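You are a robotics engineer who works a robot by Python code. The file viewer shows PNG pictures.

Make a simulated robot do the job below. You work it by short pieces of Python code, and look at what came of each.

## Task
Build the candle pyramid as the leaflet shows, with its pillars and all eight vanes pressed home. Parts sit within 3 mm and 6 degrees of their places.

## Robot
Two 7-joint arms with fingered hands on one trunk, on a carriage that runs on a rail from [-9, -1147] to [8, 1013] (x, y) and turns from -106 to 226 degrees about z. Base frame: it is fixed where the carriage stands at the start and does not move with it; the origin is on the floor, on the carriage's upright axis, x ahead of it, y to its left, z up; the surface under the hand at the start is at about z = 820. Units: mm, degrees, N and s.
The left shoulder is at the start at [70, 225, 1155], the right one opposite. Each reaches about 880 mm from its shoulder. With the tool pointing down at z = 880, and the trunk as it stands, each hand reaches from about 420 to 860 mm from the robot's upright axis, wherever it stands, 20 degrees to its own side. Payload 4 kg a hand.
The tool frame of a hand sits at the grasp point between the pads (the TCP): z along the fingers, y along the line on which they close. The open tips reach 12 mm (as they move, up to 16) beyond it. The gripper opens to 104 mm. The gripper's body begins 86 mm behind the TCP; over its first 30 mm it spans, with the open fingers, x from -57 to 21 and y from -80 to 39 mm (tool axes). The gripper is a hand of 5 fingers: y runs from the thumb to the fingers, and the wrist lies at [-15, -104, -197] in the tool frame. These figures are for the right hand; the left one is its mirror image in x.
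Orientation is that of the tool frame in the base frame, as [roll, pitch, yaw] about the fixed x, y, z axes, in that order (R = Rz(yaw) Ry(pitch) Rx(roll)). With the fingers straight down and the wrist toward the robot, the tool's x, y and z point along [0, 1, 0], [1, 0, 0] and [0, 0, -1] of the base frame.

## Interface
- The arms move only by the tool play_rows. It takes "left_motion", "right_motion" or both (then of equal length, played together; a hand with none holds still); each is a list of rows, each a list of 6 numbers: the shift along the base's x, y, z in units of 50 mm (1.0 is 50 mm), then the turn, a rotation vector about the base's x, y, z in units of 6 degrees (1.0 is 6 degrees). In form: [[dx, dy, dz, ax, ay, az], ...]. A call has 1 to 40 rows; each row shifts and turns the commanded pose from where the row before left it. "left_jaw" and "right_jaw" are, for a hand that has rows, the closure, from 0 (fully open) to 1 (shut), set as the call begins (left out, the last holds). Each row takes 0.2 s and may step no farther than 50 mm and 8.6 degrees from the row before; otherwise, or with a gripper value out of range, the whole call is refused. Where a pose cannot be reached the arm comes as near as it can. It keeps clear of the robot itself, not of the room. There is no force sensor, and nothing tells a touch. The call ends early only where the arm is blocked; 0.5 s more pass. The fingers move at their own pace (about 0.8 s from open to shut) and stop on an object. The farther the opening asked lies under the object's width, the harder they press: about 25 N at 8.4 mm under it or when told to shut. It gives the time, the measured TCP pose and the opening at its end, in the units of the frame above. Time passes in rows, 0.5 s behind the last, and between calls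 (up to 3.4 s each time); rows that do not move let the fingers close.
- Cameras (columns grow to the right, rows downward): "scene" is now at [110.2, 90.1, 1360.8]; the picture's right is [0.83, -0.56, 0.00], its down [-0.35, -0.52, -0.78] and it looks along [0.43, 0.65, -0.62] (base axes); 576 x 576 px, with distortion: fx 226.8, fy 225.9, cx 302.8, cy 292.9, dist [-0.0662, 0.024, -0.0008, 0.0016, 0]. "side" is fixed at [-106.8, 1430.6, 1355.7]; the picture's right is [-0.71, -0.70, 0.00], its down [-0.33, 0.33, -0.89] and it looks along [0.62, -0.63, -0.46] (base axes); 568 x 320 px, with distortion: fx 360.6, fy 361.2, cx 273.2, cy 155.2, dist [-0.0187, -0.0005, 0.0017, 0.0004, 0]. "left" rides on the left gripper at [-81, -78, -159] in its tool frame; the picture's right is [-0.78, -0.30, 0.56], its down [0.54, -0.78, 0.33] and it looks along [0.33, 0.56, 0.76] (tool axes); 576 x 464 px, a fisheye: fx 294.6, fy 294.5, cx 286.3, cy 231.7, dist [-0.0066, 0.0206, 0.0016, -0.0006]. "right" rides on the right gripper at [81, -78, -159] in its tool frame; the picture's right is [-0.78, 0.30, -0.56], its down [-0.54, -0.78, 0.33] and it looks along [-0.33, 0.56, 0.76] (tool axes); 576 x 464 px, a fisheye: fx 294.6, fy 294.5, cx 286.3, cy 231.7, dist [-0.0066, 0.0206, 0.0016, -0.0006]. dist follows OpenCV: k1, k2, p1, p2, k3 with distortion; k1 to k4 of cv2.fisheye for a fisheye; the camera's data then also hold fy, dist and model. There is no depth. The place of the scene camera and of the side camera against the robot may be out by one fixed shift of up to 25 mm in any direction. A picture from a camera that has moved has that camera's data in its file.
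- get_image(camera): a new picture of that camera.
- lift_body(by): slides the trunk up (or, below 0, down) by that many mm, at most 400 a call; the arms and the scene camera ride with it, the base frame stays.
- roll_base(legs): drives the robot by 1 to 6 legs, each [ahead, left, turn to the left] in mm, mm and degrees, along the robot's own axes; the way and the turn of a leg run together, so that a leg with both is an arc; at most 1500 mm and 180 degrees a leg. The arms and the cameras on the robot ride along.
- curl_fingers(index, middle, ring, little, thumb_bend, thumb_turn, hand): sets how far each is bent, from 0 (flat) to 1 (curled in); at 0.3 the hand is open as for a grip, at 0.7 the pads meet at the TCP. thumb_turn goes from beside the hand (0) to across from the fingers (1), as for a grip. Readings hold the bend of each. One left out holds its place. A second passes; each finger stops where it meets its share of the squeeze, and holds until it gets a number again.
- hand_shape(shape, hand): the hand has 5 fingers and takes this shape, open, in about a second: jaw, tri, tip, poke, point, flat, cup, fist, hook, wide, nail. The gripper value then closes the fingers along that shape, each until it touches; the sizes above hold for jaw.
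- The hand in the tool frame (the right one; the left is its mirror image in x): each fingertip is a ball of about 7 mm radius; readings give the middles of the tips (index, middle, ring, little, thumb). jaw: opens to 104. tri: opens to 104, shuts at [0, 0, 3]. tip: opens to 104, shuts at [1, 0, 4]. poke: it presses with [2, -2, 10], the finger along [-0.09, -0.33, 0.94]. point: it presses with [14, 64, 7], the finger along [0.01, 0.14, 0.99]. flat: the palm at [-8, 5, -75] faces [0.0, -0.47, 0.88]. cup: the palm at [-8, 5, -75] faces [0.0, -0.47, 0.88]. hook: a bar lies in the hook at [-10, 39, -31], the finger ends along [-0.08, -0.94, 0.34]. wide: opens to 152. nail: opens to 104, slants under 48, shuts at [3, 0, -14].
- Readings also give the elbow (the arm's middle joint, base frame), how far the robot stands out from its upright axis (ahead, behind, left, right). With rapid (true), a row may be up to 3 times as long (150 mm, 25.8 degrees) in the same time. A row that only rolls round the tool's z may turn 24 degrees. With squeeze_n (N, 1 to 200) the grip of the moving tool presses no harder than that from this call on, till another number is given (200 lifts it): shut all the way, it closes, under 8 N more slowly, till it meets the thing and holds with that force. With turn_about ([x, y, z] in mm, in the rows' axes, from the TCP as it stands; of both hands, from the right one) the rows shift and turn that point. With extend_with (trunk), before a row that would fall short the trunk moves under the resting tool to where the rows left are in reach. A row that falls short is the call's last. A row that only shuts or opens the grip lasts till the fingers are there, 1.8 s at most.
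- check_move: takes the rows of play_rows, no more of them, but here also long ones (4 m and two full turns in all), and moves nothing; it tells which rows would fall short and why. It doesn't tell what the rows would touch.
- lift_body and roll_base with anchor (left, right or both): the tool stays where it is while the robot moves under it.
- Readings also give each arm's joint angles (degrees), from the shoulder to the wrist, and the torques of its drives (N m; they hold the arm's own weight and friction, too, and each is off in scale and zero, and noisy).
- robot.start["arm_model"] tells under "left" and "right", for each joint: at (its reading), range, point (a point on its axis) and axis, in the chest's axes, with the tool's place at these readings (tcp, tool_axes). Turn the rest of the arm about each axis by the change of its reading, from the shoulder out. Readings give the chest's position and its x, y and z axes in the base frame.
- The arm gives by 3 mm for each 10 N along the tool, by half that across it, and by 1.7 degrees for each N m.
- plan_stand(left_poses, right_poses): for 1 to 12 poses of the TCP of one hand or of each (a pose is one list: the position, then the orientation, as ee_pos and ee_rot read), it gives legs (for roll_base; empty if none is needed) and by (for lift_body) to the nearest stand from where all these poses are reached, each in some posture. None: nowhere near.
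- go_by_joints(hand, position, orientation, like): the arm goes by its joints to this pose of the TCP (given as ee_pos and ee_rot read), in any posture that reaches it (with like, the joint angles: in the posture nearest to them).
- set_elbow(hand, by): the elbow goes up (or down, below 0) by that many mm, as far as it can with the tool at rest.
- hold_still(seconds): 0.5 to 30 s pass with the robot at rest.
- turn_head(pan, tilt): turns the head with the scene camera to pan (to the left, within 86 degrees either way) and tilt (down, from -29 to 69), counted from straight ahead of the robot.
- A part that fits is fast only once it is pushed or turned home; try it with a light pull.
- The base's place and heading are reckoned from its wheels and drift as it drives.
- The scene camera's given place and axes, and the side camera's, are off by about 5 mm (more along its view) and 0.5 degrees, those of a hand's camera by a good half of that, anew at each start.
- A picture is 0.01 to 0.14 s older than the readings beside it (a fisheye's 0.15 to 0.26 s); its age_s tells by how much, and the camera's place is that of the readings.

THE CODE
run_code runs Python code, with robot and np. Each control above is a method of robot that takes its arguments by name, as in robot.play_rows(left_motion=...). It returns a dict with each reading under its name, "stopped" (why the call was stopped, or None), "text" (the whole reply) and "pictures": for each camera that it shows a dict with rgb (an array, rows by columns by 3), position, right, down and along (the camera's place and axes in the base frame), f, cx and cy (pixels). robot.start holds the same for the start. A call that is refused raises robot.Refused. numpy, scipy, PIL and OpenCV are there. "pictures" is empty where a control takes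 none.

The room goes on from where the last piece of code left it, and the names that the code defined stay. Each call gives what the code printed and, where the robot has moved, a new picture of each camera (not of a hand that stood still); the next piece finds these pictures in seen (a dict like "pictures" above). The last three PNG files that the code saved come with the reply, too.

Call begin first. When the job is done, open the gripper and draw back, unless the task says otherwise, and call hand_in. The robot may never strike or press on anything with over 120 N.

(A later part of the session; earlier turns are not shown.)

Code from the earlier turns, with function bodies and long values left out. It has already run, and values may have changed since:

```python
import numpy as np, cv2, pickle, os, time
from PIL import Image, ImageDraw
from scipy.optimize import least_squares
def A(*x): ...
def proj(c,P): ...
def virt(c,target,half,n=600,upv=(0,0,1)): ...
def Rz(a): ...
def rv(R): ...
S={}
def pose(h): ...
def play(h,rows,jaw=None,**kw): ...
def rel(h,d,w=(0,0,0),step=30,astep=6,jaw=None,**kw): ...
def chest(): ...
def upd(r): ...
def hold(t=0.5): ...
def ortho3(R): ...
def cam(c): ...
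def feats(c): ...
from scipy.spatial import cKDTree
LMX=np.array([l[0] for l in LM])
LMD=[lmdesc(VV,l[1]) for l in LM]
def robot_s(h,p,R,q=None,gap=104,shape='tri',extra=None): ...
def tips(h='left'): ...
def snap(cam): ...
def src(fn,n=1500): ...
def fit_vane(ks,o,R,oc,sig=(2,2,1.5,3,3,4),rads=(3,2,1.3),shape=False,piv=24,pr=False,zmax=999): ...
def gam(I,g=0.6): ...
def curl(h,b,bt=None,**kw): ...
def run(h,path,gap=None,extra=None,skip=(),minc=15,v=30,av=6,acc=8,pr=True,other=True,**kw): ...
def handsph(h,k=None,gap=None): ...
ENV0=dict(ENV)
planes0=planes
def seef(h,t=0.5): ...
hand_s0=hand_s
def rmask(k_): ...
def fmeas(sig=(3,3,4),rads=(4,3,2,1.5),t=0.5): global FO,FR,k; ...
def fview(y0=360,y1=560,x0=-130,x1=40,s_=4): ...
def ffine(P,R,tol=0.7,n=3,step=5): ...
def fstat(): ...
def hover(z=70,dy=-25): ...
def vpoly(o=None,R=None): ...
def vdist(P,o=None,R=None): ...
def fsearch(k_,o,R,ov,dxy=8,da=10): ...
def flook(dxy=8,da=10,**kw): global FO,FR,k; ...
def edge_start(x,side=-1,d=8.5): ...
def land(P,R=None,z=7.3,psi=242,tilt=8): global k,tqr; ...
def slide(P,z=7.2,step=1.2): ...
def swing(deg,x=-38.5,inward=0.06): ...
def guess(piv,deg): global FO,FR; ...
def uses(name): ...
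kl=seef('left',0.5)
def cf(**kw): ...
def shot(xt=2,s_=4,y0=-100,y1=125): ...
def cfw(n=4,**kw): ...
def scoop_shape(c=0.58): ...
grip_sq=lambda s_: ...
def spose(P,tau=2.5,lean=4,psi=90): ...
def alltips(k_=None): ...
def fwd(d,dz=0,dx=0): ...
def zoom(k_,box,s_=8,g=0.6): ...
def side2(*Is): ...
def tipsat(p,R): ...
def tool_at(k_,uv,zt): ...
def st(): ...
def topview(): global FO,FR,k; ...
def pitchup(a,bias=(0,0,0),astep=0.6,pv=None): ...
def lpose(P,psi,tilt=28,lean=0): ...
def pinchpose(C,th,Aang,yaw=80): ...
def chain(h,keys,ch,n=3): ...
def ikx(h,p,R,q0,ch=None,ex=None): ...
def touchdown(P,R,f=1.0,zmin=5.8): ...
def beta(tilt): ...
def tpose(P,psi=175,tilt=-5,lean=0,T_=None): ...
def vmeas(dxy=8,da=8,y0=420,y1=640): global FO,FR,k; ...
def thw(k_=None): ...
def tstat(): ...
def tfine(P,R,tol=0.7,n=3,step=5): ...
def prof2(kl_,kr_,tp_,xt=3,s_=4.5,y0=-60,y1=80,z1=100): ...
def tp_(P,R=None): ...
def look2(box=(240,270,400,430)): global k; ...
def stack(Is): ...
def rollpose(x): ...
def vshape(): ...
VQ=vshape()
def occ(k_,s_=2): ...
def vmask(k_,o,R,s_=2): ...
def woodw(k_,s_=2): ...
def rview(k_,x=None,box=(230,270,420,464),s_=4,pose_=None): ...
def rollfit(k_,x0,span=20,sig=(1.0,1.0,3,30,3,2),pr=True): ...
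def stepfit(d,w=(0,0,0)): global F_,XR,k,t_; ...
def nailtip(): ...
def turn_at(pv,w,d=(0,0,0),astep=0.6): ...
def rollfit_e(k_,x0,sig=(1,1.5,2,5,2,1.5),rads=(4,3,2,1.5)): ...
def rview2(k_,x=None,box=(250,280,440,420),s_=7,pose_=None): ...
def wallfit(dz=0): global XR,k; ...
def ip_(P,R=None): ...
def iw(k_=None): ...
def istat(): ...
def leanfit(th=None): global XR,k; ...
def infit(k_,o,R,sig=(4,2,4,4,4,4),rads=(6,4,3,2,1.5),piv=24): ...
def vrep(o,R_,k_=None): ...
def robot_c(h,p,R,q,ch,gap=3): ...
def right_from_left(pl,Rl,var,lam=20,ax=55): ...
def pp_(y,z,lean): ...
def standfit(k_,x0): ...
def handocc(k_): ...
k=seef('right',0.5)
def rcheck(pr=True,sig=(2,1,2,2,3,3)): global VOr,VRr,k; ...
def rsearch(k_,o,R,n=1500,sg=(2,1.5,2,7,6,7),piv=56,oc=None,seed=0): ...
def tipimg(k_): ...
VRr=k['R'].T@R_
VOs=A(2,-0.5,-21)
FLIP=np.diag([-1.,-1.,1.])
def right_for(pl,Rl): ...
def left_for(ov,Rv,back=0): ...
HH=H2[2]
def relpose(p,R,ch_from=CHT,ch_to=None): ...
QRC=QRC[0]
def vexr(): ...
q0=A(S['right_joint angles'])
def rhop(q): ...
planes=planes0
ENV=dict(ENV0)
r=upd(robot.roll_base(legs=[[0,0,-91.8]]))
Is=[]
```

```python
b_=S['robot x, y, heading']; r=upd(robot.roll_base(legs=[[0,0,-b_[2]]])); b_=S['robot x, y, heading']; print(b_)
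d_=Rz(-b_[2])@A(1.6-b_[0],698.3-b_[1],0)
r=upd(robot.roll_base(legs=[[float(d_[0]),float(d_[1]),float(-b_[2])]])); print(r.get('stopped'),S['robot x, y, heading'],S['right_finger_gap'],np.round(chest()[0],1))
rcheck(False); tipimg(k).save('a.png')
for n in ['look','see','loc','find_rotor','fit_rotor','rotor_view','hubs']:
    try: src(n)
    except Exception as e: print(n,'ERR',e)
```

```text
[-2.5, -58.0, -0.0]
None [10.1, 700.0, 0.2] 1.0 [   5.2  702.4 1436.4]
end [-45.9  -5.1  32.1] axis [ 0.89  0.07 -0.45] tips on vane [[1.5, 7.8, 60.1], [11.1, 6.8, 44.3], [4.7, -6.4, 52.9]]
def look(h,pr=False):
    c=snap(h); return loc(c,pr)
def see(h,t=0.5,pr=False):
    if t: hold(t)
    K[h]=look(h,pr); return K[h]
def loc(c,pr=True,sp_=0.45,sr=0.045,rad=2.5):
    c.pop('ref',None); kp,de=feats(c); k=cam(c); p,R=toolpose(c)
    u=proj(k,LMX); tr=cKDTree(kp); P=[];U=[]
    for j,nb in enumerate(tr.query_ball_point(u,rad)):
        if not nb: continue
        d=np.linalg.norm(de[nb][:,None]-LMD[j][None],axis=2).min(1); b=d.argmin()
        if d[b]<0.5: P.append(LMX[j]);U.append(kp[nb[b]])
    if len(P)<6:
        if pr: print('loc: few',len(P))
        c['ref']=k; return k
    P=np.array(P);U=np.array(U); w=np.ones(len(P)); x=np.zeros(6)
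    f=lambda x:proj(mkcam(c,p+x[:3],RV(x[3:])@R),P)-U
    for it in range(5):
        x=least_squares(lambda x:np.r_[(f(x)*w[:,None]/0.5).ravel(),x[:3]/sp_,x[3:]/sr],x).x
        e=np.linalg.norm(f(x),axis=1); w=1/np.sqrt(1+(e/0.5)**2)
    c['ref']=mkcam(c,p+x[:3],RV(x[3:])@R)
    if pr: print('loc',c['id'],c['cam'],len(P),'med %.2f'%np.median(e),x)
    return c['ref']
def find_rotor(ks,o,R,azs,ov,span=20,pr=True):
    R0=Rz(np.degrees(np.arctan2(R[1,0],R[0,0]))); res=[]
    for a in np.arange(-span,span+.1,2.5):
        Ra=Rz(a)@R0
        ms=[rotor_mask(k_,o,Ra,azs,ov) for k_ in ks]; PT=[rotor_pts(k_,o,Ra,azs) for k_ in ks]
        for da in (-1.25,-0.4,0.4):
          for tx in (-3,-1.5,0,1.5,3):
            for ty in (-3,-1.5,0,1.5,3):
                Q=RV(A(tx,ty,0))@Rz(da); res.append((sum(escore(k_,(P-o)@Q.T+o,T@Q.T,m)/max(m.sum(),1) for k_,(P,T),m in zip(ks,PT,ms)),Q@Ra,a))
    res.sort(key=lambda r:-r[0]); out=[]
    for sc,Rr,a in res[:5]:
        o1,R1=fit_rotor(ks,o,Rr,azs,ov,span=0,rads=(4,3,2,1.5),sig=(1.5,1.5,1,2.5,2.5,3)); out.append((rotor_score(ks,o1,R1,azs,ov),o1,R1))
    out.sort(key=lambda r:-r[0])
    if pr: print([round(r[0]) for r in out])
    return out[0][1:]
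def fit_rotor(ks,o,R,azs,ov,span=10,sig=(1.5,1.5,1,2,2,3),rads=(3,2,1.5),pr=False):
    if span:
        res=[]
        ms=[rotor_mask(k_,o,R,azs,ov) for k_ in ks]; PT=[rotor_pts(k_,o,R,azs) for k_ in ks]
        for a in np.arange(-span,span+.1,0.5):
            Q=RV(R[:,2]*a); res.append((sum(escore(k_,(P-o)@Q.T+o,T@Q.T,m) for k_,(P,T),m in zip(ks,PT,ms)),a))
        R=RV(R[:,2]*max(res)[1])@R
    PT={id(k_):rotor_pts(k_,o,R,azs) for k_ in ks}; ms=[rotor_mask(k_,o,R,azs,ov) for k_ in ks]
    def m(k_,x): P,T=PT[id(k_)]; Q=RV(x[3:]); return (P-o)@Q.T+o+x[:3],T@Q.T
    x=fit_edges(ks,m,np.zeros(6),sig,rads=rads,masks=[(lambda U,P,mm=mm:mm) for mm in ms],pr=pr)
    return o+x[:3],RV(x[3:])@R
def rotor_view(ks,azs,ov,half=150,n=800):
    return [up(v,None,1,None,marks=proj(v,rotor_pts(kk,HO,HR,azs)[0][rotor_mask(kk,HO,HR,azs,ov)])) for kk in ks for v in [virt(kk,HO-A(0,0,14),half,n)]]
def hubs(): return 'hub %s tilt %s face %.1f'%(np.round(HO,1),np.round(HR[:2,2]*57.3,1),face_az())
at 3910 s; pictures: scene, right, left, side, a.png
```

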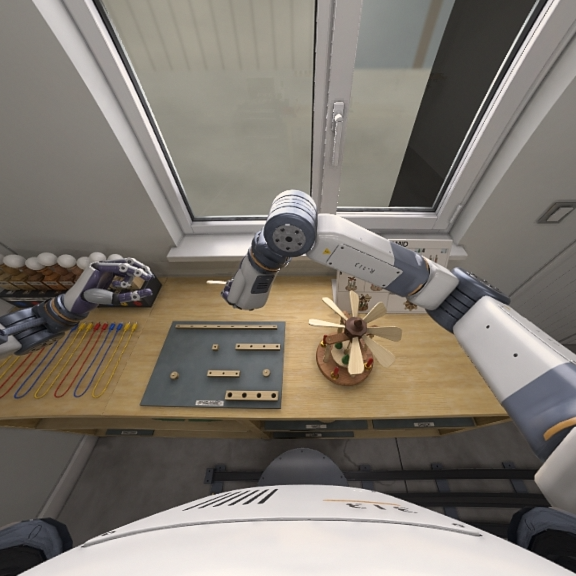

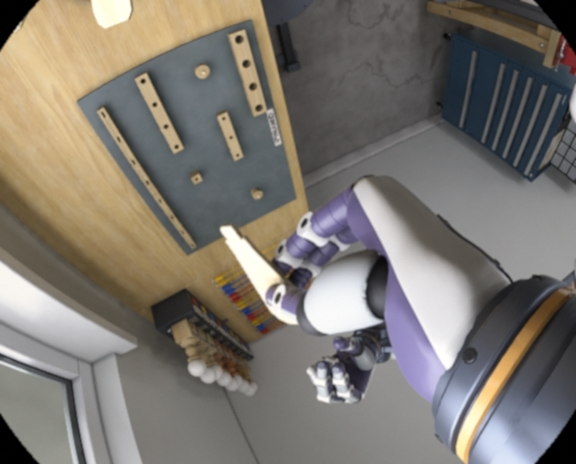

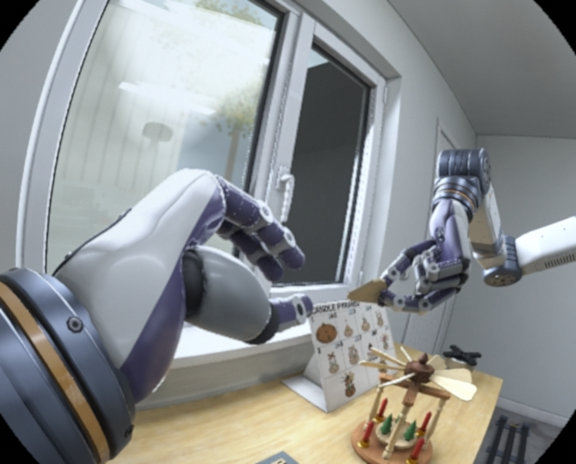

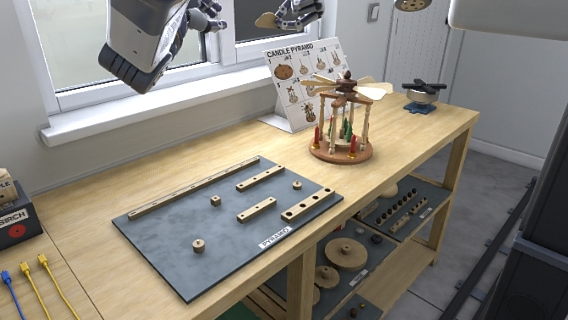

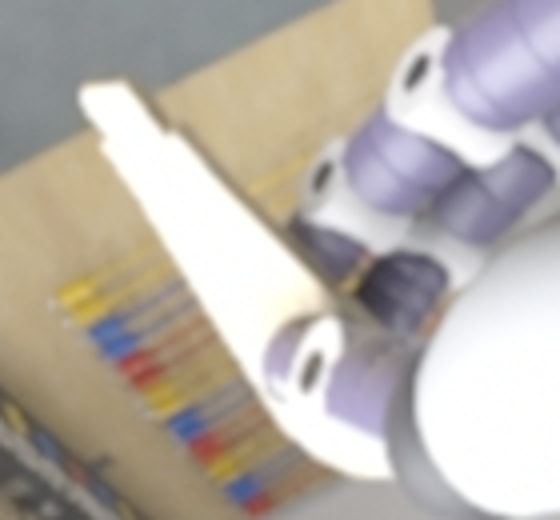

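```python
for n in ['feats','cam','mkcam','toolpose','snap','upd','pose','chest','measure','vane_goal','goto_gap','seated','slot','face_az','knob_pose','knob_close','index_hub']:
    try: src(n)
    except Exception as e: print(n,'ERR',e)
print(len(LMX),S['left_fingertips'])
```

```text
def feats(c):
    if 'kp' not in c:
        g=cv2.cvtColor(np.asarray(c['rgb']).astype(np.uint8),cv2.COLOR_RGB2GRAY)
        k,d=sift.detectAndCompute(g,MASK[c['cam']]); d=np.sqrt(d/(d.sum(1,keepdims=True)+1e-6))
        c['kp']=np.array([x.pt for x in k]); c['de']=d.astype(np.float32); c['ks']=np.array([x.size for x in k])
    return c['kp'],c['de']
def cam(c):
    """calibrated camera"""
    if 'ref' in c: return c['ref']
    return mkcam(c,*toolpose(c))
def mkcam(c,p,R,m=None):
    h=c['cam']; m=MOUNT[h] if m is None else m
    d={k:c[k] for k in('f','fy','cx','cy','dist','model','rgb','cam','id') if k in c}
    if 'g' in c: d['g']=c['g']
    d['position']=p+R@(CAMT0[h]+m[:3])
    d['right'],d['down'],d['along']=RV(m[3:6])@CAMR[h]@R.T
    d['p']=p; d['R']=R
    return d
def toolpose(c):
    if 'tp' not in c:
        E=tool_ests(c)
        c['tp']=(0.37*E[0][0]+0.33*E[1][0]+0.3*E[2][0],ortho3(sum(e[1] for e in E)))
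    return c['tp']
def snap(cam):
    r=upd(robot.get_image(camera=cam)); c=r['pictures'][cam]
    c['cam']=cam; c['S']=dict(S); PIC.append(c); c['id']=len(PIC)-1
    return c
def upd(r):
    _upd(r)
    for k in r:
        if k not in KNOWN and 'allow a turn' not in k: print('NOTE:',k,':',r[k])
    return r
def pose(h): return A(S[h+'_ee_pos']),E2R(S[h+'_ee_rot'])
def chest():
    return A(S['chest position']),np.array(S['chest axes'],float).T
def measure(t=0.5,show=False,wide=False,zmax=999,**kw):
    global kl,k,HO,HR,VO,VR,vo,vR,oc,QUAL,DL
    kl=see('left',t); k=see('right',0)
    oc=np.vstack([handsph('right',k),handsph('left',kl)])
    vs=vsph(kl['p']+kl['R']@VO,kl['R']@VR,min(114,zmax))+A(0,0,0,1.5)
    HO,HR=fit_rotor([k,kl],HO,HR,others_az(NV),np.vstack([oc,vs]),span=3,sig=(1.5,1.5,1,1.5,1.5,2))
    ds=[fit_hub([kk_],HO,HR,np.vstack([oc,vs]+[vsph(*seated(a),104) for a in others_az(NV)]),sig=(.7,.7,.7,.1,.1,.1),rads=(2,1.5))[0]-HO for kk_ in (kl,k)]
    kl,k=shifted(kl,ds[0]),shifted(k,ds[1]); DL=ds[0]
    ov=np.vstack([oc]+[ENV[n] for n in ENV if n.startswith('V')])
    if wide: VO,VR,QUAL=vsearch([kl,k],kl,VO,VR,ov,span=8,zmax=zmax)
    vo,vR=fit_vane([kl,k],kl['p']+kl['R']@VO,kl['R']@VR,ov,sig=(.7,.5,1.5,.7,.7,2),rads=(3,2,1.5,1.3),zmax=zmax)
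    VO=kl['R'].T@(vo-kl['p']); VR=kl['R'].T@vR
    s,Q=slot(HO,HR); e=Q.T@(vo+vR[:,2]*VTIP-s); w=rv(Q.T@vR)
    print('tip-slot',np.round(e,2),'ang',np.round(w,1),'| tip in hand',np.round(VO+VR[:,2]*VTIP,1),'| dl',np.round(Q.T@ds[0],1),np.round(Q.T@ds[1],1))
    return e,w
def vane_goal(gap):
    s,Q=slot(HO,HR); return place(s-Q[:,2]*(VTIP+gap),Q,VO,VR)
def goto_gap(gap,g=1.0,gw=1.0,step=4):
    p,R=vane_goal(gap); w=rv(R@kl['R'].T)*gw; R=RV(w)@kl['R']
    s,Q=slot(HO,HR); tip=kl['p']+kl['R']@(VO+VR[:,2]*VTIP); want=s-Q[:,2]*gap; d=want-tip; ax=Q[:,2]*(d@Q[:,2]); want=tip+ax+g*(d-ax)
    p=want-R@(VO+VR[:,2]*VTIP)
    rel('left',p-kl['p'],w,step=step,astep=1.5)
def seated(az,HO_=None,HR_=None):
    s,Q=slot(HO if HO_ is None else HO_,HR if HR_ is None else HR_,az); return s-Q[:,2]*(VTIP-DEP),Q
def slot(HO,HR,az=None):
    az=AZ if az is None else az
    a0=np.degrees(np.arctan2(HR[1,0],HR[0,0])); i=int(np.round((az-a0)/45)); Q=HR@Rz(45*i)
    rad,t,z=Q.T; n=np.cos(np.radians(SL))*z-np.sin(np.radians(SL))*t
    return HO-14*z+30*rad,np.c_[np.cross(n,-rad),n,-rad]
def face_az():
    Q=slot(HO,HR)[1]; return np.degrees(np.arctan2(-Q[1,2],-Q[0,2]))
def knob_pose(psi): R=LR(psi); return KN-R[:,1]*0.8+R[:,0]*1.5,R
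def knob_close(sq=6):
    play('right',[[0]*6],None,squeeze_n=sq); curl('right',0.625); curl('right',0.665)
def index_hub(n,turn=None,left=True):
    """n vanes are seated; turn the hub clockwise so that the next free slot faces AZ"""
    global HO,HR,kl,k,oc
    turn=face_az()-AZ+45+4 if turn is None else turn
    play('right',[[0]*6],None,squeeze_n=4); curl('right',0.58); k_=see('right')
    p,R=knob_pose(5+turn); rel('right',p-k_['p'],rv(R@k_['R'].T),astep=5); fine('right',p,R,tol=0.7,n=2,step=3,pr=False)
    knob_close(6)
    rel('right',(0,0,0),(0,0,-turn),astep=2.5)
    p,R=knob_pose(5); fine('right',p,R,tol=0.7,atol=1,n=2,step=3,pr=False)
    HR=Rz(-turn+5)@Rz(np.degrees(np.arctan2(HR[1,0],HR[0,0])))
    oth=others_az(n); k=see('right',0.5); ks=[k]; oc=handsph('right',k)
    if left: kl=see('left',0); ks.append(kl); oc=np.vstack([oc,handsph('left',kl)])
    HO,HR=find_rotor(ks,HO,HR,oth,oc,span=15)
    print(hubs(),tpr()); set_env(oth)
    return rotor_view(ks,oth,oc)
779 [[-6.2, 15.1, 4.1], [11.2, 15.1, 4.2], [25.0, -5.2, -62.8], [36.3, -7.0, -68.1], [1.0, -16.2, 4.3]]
at 3910 s; pictures: none, as the robot has not moved
```

```python
def rawmatch(c,rad=14):
    kp,de=feats(c); k_=cam(c); u=proj(k_,LMX); tr=cKDTree(kp); P=[];U=[]
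    front=((LMX-k_['position'])@k_['along'])>0
    for j,nb in enumerate(tr.query_ball_point(np.nan_to_num(u,nan=-999),rad)):
        if not nb or not front[j]: continue
        d=np.linalg.norm(de[nb][:,None]-LMD[j][None],axis=2).min(1); b=d.argmin()
        if d[b]<0.45: P.append(LMX[j]);U.append(kp[nb[b]])
    return k_,A(P),A(U)
CC=A(0,700,0)
def se2(P,x): return (np.asarray(P)-CC)@Rz(x[2]).T+CC+A(x[0],x[1],x[3] if len(x)>3 else 0)
def regfit(Ms,x0=(0,0,0,0)):
    f=lambda x:np.vstack([proj(k_,se2(P,x))-U for k_,P,U in Ms if len(P)]); best=[]
    for dx in range(-16,17,4):
        for dy in range(-16,17,4):
            for a in (-1.5,-0.75,0,0.75,1.5): x=A(x0)+A(dx,dy,a,0); best.append((-np.exp(-(f(x)**2).sum(1)/6).sum(),list(x)))
    x=A(min(best)[1]); w=np.exp(-(f(x)**2).sum(1)/12)
    for it in range(8):
        r_=least_squares(lambda x:np.r_[(f(x)*w[:,None]/0.5).ravel(),x[3]/0.7],x); x=r_.x; e=np.linalg.norm(f(x),axis=1); w=1/(1+(e/0.8)**2)
    print('shift',np.round(x,2),'sd',np.round(np.sqrt(np.diag(np.linalg.inv(r_.jac.T@r_.jac))),2),'n',len(e),'in',(e<1.2).sum()); return x
r=upd(robot.lift_body(by=1366-chest()[0][2])); print(np.round(chest()[0],1)); hold(0.5)
MS=[rawmatch(snap(h_)) for h_ in ('right','left')]; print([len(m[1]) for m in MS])
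XG=regfit(MS); src('cross_shift'); src('status')
```

```text
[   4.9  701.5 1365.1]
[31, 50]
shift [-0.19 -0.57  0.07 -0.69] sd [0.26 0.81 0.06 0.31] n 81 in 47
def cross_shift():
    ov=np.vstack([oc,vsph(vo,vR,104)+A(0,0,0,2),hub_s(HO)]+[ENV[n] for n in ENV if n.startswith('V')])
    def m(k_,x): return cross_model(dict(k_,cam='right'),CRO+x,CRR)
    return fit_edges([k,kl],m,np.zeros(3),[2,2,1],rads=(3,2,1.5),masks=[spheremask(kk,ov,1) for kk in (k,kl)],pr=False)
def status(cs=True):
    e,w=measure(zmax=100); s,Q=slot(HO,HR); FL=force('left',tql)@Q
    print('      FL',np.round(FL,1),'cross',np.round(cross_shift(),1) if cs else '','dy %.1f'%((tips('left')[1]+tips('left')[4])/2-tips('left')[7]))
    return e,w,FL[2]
at 3912 s; pictures: scene, right, left, side
```

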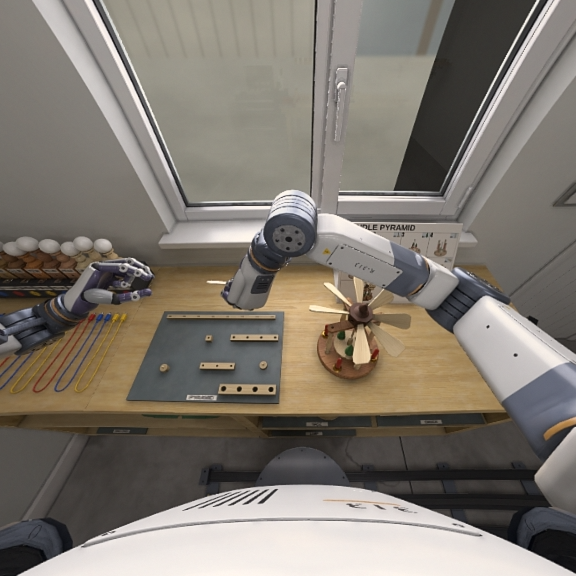

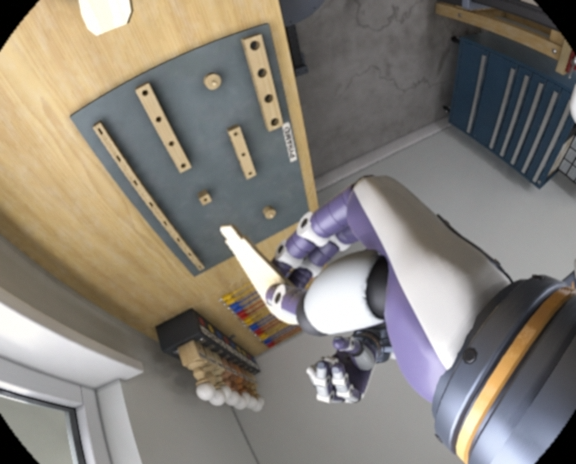

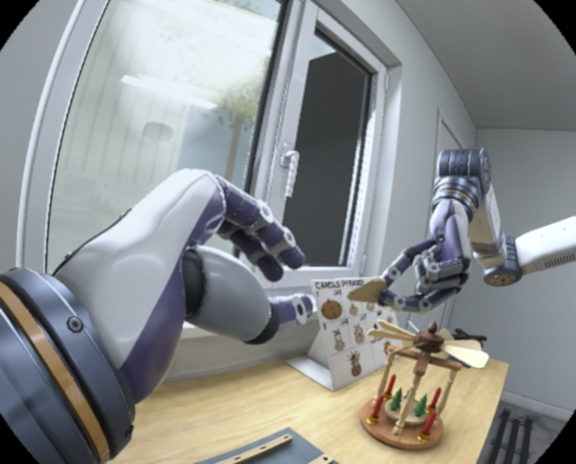

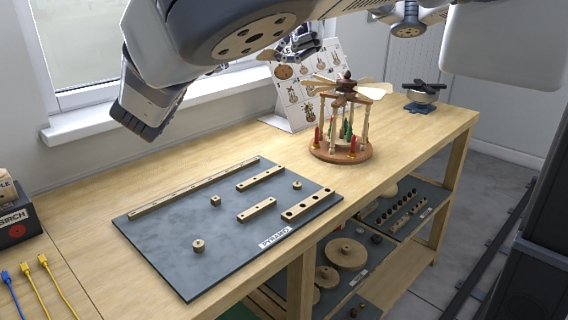

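```python
o,R_=rcheck(False); VOr=A(-46.5,-4.9,31.2); VRr=ortho3(0.5*VRr+0.5*k['R'].T@R_)
prh,Rrh=right_for(HH[2]+A(15,10,0),HH[3])
run('right',[(prh,Rrh)],gap=2,extra=vexr(),minc=30,v=10,av=2,acc=3)
k=seef('right',0.5); vo,vR=k['p']+k['R']@VOr,k['R']@VRr
run('left',[left_for(vo,vR,120),left_for(vo,vR,45)],gap=17,minc=20,v=12,av=2,acc=3)
def both(t=0.5,sig=(2,2,2,2.5,2.5,3),rads=(4,3,2,1.5),cams='lr'):
    global k,kl,vo,vR
    kl=seef('left',t); k=seef('right',0); ov=np.vstack([handsph('right',k),handsph('left',kl)])
    vo,vR=fit_vane([kk_ for kk_,c_ in ((kl,'l'),(k,'r')) if c_ in cams],vo,vR,ov,sig=sig,rads=rads,piv=50,pr=True)
    print('vane end in left',np.round((vo-kl['p'])@kl['R'],1),'turn',np.round(rv(kl['R'].T@vR@FLIP),1),'| in right',np.round((vo-k['p'])@k['R'],1),np.round(vR[:,2]@k['R'],2))
def vv(k_,o,R,half=70,n=800,ax=40):
    v=virt(k_,o+R[:,2]*ax,half,n); I=gam(Image.fromarray(v['rgb']),0.8); D=ImageDraw.Draw(I)
    for sg,c_ in ((1,(255,0,0)),(-1,(0,255,0))):
        for X,Y in proj(v,(VQ+A(0,1.35*sg,0))@R.T+o): D.ellipse([X-1.5,Y-1.5,X+1.5,Y+1.5],fill=c_)
    return I
both(); side2(vv(kl,vo,vR),vv(k,vo,vR)).save('a.png')
```

```text
end [-46.2  -5.2  32.2] axis [ 0.89  0.07 -0.45] tips on vane [[1.5, 7.7, 60.3], [11.1, 6.8, 44.6], [4.8, -6.5, 53.2]]
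[ 487.  839. 1090.] q [  57.   14.  -69.  101. -113.   73.   49.] mg 37  elb [ 361.  414. 1189.] | elbow-V5 87; upper-V5 101; fore-V5 107
[ 472.  987. 1130.] q [ 40.  77. -78.  93.  30.  60.  79.] mg 46  elb [ 137. 1254. 1296.] | thumb-other.fing 110; fing-other.fing 110; fing-other.thumb 135
[ 481.  916. 1110.] q [ 39.  70. -78.  97.  33.  51.  71.] mg 47  elb [ 160. 1241. 1265.] | thumb-other.fing 41; fing-other.fing 43; fing-other.thumb 61
fit [-1.41 -0.13 -1.14 -0.39 -0.16  1.5 ] sd [0.14 0.15 0.36 0.22 0.42 0.58] n 67 med 0.12
vane end in left [ 4.1 -0.9 24. ] turn [0.2 0.2 1.4] | in right [-46.8  -5.1  32.9] [ 0.89  0.08 -0.44]
at 3919 s; pictures: scene, right, left, side, a.png
```

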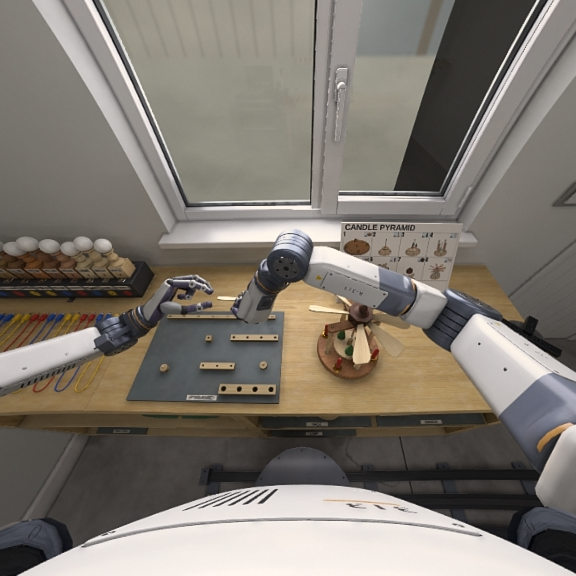

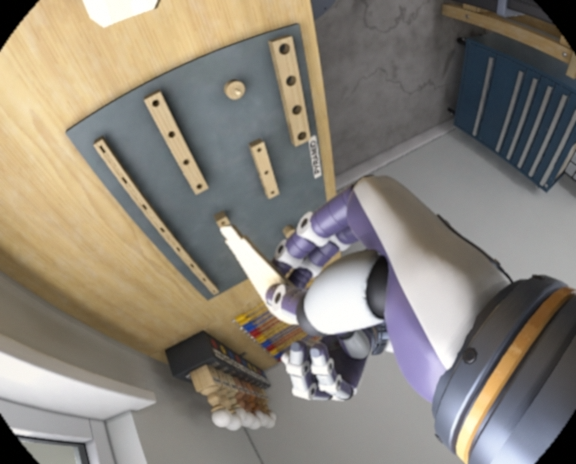

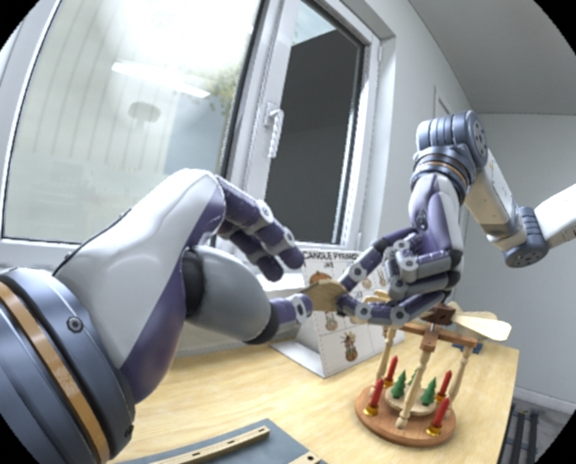

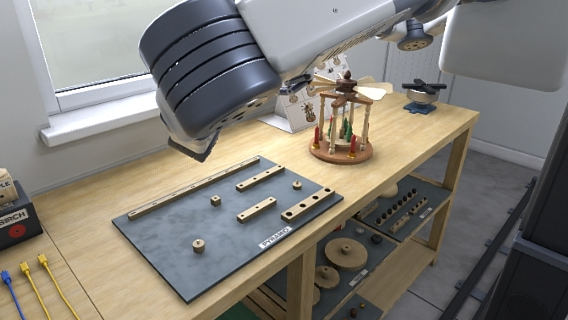

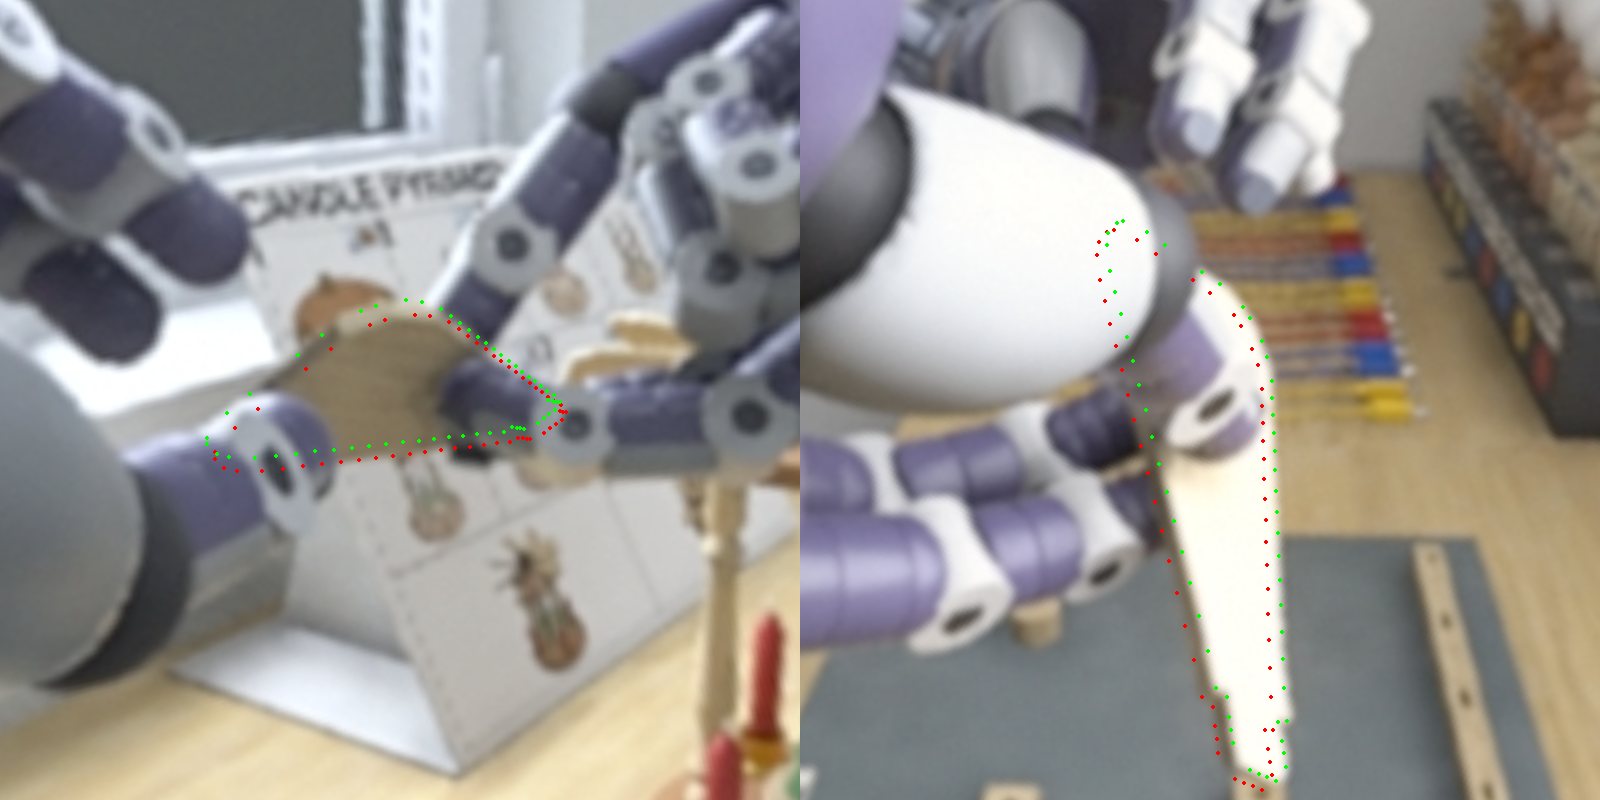

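```python
def lgo(back,g=1.0,step=3):
    p,R=left_for(vo,vR,back); rel('left',(p-kl['p'])*g,rv(R@kl['R'].T)*g,step=step,astep=1.5)
lgo(14); both(sig=(1,1,1,1.5,1.5,2),rads=(3,2,1.5))
lgo(1); both(sig=(1,1,1,1.5,1.5,2),rads=(3,2,1.5))
e_=(vo-kl['p'])@kl['R']-VOs
if np.abs(e_).max()>0.8: lgo(0,0.7); both(sig=(1,1,1,1.5,1.5,2),rads=(3,2,1.5))
print('left tips on vane',np.round((A(S['left_fingertips'])[[0,1,4]]@kl['R'].T+kl['p']-vo)@vR,1).tolist(),'right',np.round((A(S['right_fingertips'])[[0,1,4]]@k['R'].T+k['p']-vo)@vR,1).tolist())
side2(vv(kl,vo,vR),vv(k,vo,vR)).save('a.png')
```

```text
fit [-0.62  0.54 -0.81 -0.01  0.04  0.21] sd [0.16 0.16 0.29 0.18 0.35 0.55] n 64 med 0.21
vane end in left [ 0.4 -0.7 -8.7] turn [ 0.3 -0.4  0.1] | in right [-47.   -4.7  33.8] [ 0.89  0.08 -0.45]
fit [ 0.55 -0.07  0.22 -0.12 -0.35  0.23] sd [0.18 0.17 0.3  0.19 0.36 0.57] n 58 med 0.17
vane end in left [  1.9  -1.1 -20.1] turn [0.  0.3 0.2] | in right [-47.2  -5.1  32.9] [ 0.89  0.08 -0.44]
fit [-0.09 -0.37  0.31  0.   -0.02  0.06] sd [0.16 0.16 0.28 0.18 0.36 0.57] n 61 med 0.17
vane end in left [  2.   -0.7 -19.8] turn [0.  0.3 0.3] | in right [-47.2  -5.1  32.8] [ 0.89  0.08 -0.44]
left tips on vane [[8.2, -15.9, 23.8], [-9.2, -15.8, 24.0], [1.2, 15.4, 24.1]] right [[2.3, 7.1, 61.6], [11.7, 6.1, 45.7], [5.3, -7.1, 54.3]]
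at 3924 s; pictures: scene, left, side, a.png
```

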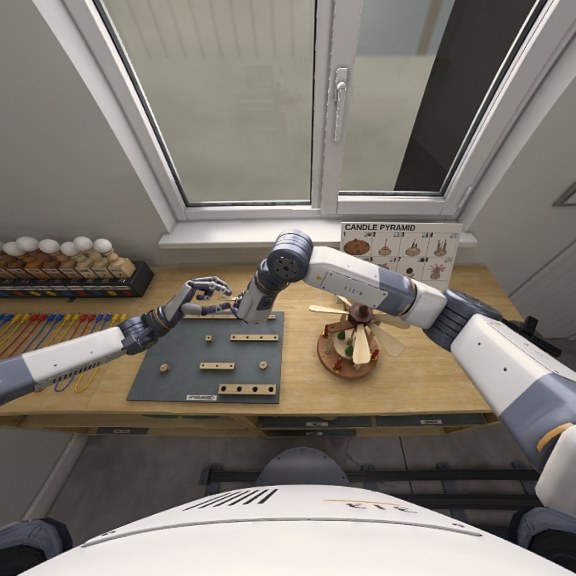

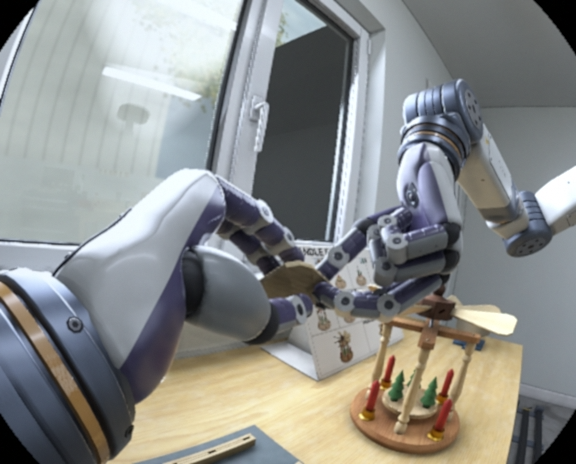

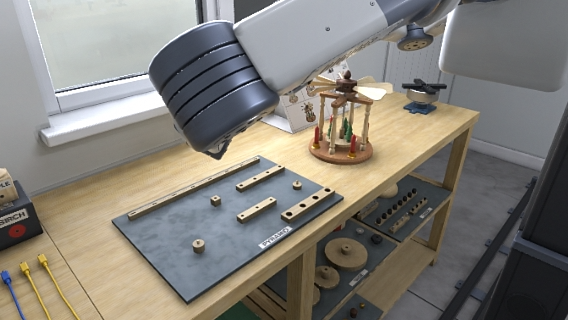

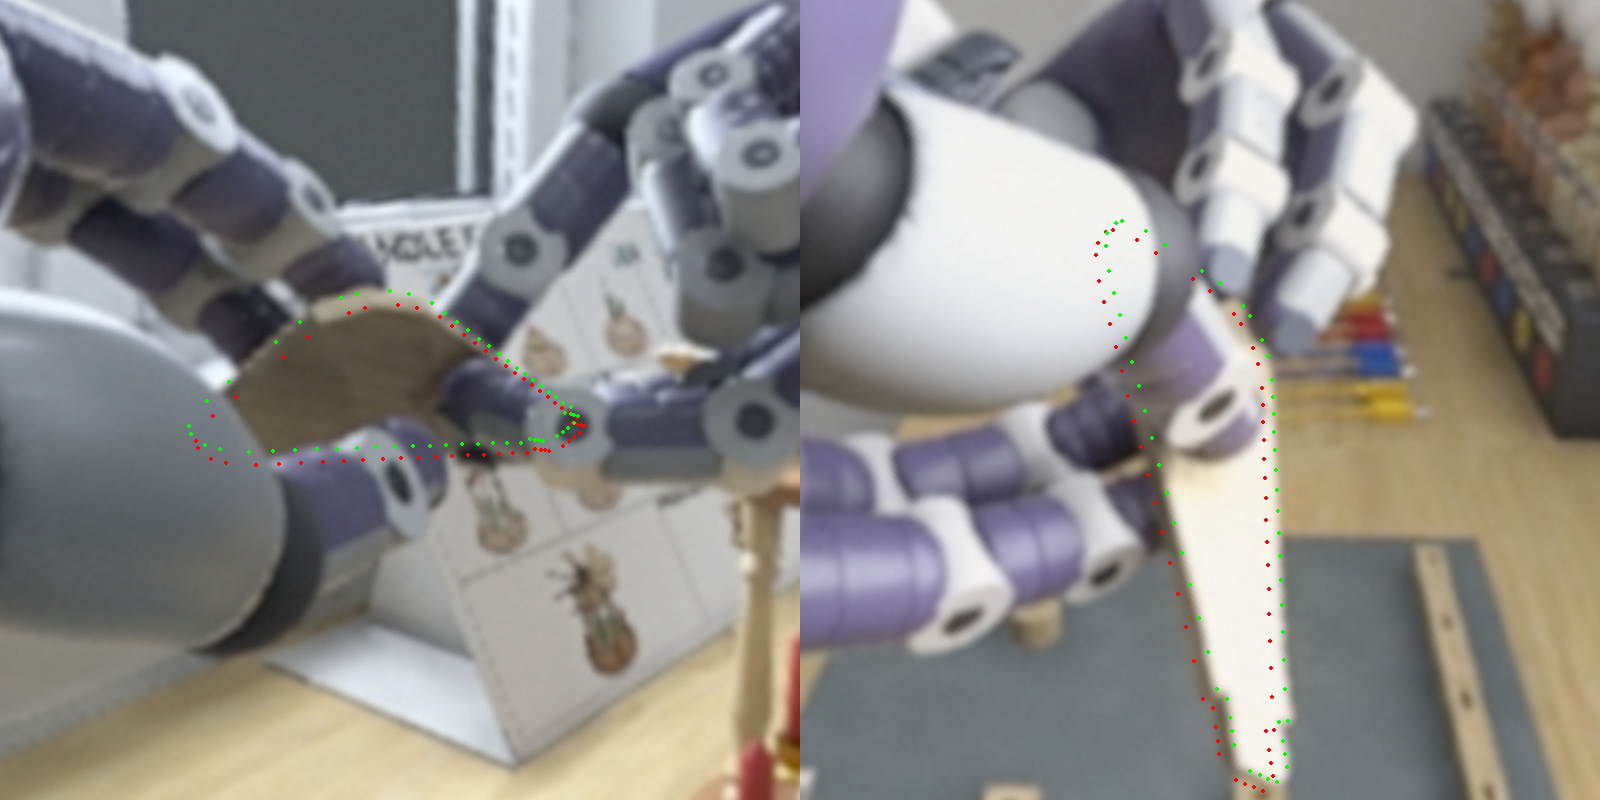

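```python
play('left',[[0]*6],None,squeeze_n=3); curl('left',0.685); print(S['left_finger_gap'],tips('left')); curl('left',0.715); hold(0.5); print(S['left_finger_gap'],tips('left'))
both(sig=(1,1,1,1.5,1.5,2),rads=(3,2,1.5)); I1=vv(kl,vo,vR,n=600)
assert S['left_finger_gap']<3.5
curl('right',0.675); hold(0.5); print(S['right_finger_gap'],S['right_fingertips'],'| left',S['left_finger_gap'],tips('left'))
both(t=1.5,sig=(1.5,1.5,1.5,2.5,2.5,3),rads=(4,3,2,1.5))
side2(I1,vv(kl,vo,vR,n=600),vv(k,vo,vR,n=600)).save('a.png')
```

```text
7.7 [-5.6 12.5  4.4 10.9 12.1  3.9 -0.2 -9.3  3.1]
1.6 [-5.9  8.3  3.9 11.4  7.3  2.1  0.2 -7.9  2.3]
fit [ 0.26  0.08  0.2  -0.37  0.31 -2.35] sd [0.14 0.15 0.3  0.2  0.38 0.61] n 66 med 0.20
vane end in left [  2.1  -0.5 -19.8] turn [ 0.4  0.1 -2.1] | in right [-46.6  -5.4  32.7] [ 0.89  0.09 -0.44]
9.0 [[6.2, 11.1, 3.9], [-10.5, 10.7, 2.6], [-25.5, -9.5, -63.9], [-36.0, -10.1, -67.2], [0.8, -11.9, 3.1]] | left 1.7 [-5.9  8.3  3.9 11.4  7.3  2.1  0.2 -7.9  2.3]
fit [-1.31  1.07 -0.19 -1.49  0.01 -7.77] sd [0.17 0.17 0.33 0.21 0.45 0.65] n 50 med 0.30
vane end in left [  3.4  -0.3 -19.7] turn [ 1.9  0.  -9.8] | in right [-46.1  -5.7  34.2] [ 0.89  0.11 -0.45]
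at 3932 s; pictures: scene, right, left, side, a.png
```

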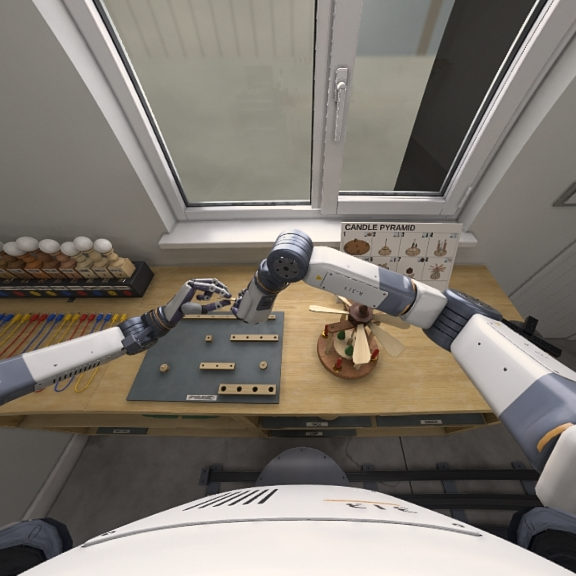

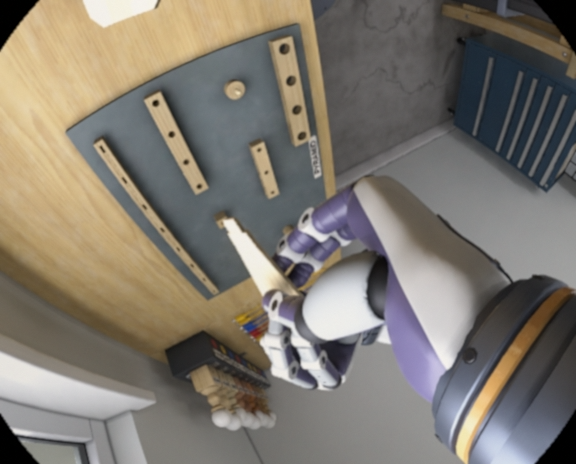

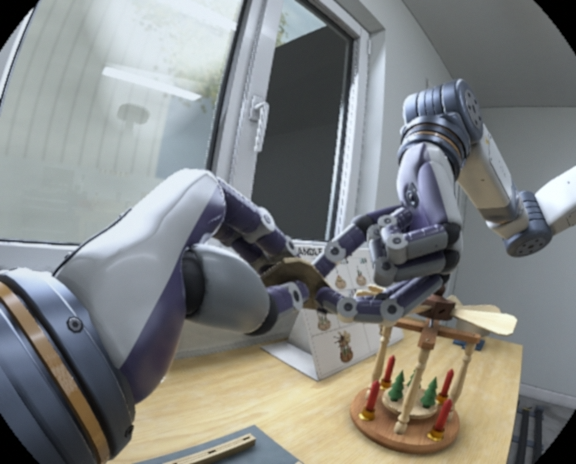

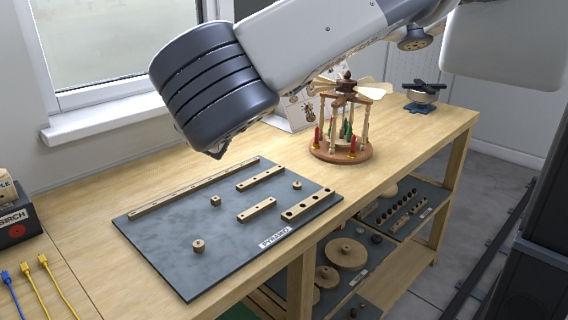

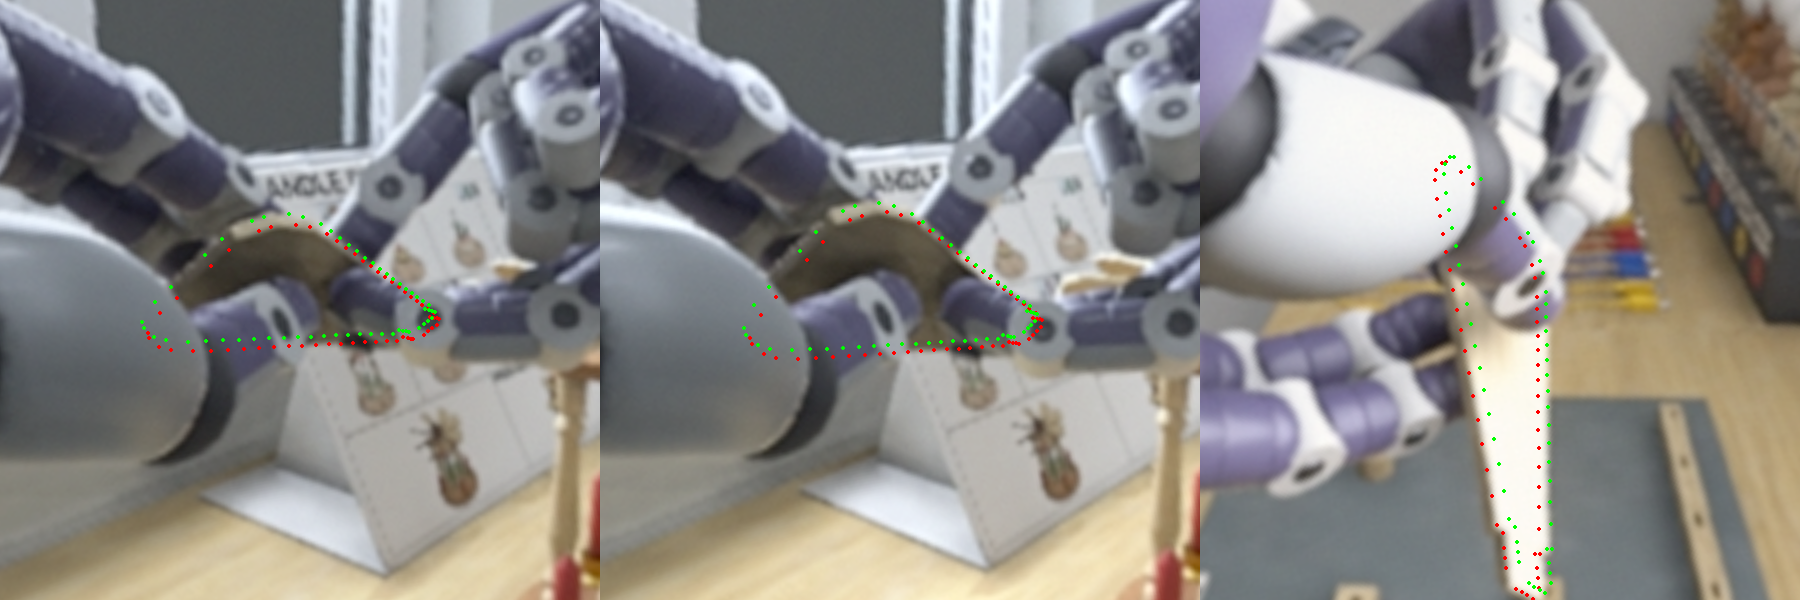

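```python
curl('right',0.63); hold(0.5); print(S['right_finger_gap'],'| left',S['left_finger_gap'],tips('left'))
both(t=0.5,sig=(1.5,1.5,1.5,2.5,2.5,4),rads=(4,3,2,1.5)); I1=vv(kl,vo,vR,n=600)
both(t=4,sig=(1.5,1.5,1.5,2.5,2.5,4),rads=(3,2,1.5))
print('left tips on vane',np.round((A(S['left_fingertips'])[[0,1,4]]@kl['R'].T+kl['p']-vo)@vR,1).tolist(),'right',np.round((A(S['right_fingertips'])[[0,1,4]]@k['R'].T+k['p']-vo)@vR,1).tolist())
side2(I1,vv(kl,vo,vR,n=600),vv(k,vo,vR,n=600)).save('a.png')
```

```text
17.8 | left 1.7 [-5.9  8.3  3.9 11.4  7.3  2.1 -0.3 -7.3  1.8]
fit [-1.33  0.96 -1.41 -3.01 -0.86 -0.42] sd [0.12 0.13 0.23 0.16 0.3  0.56] n 61 med 0.19
vane end in left [  4.3   1.3 -21. ] turn [  5.    0.6 -10.3] | in right [-47.1  -7.3  35.4] [ 0.88  0.17 -0.44]
fit [-0.05  0.03 -0.03 -0.08 -0.07  0.19] sd [0.12 0.13 0.22 0.16 0.3  0.55] n 60 med 0.17
vane end in left [  4.3   1.3 -21. ] turn [  5.    0.7 -10.1] | in right [-47.1  -7.3  35.4] [ 0.88  0.17 -0.43]
left tips on vane [[11.7, -7.2, 24.2], [-5.5, -9.1, 22.5], [3.4, 7.3, 23.5]] right [[2.3, 13.9, 63.9], [10.7, 16.6, 50.2], [11.5, -17.8, 54.3]]
at 3938 s; pictures: scene, right, side, a.png
```

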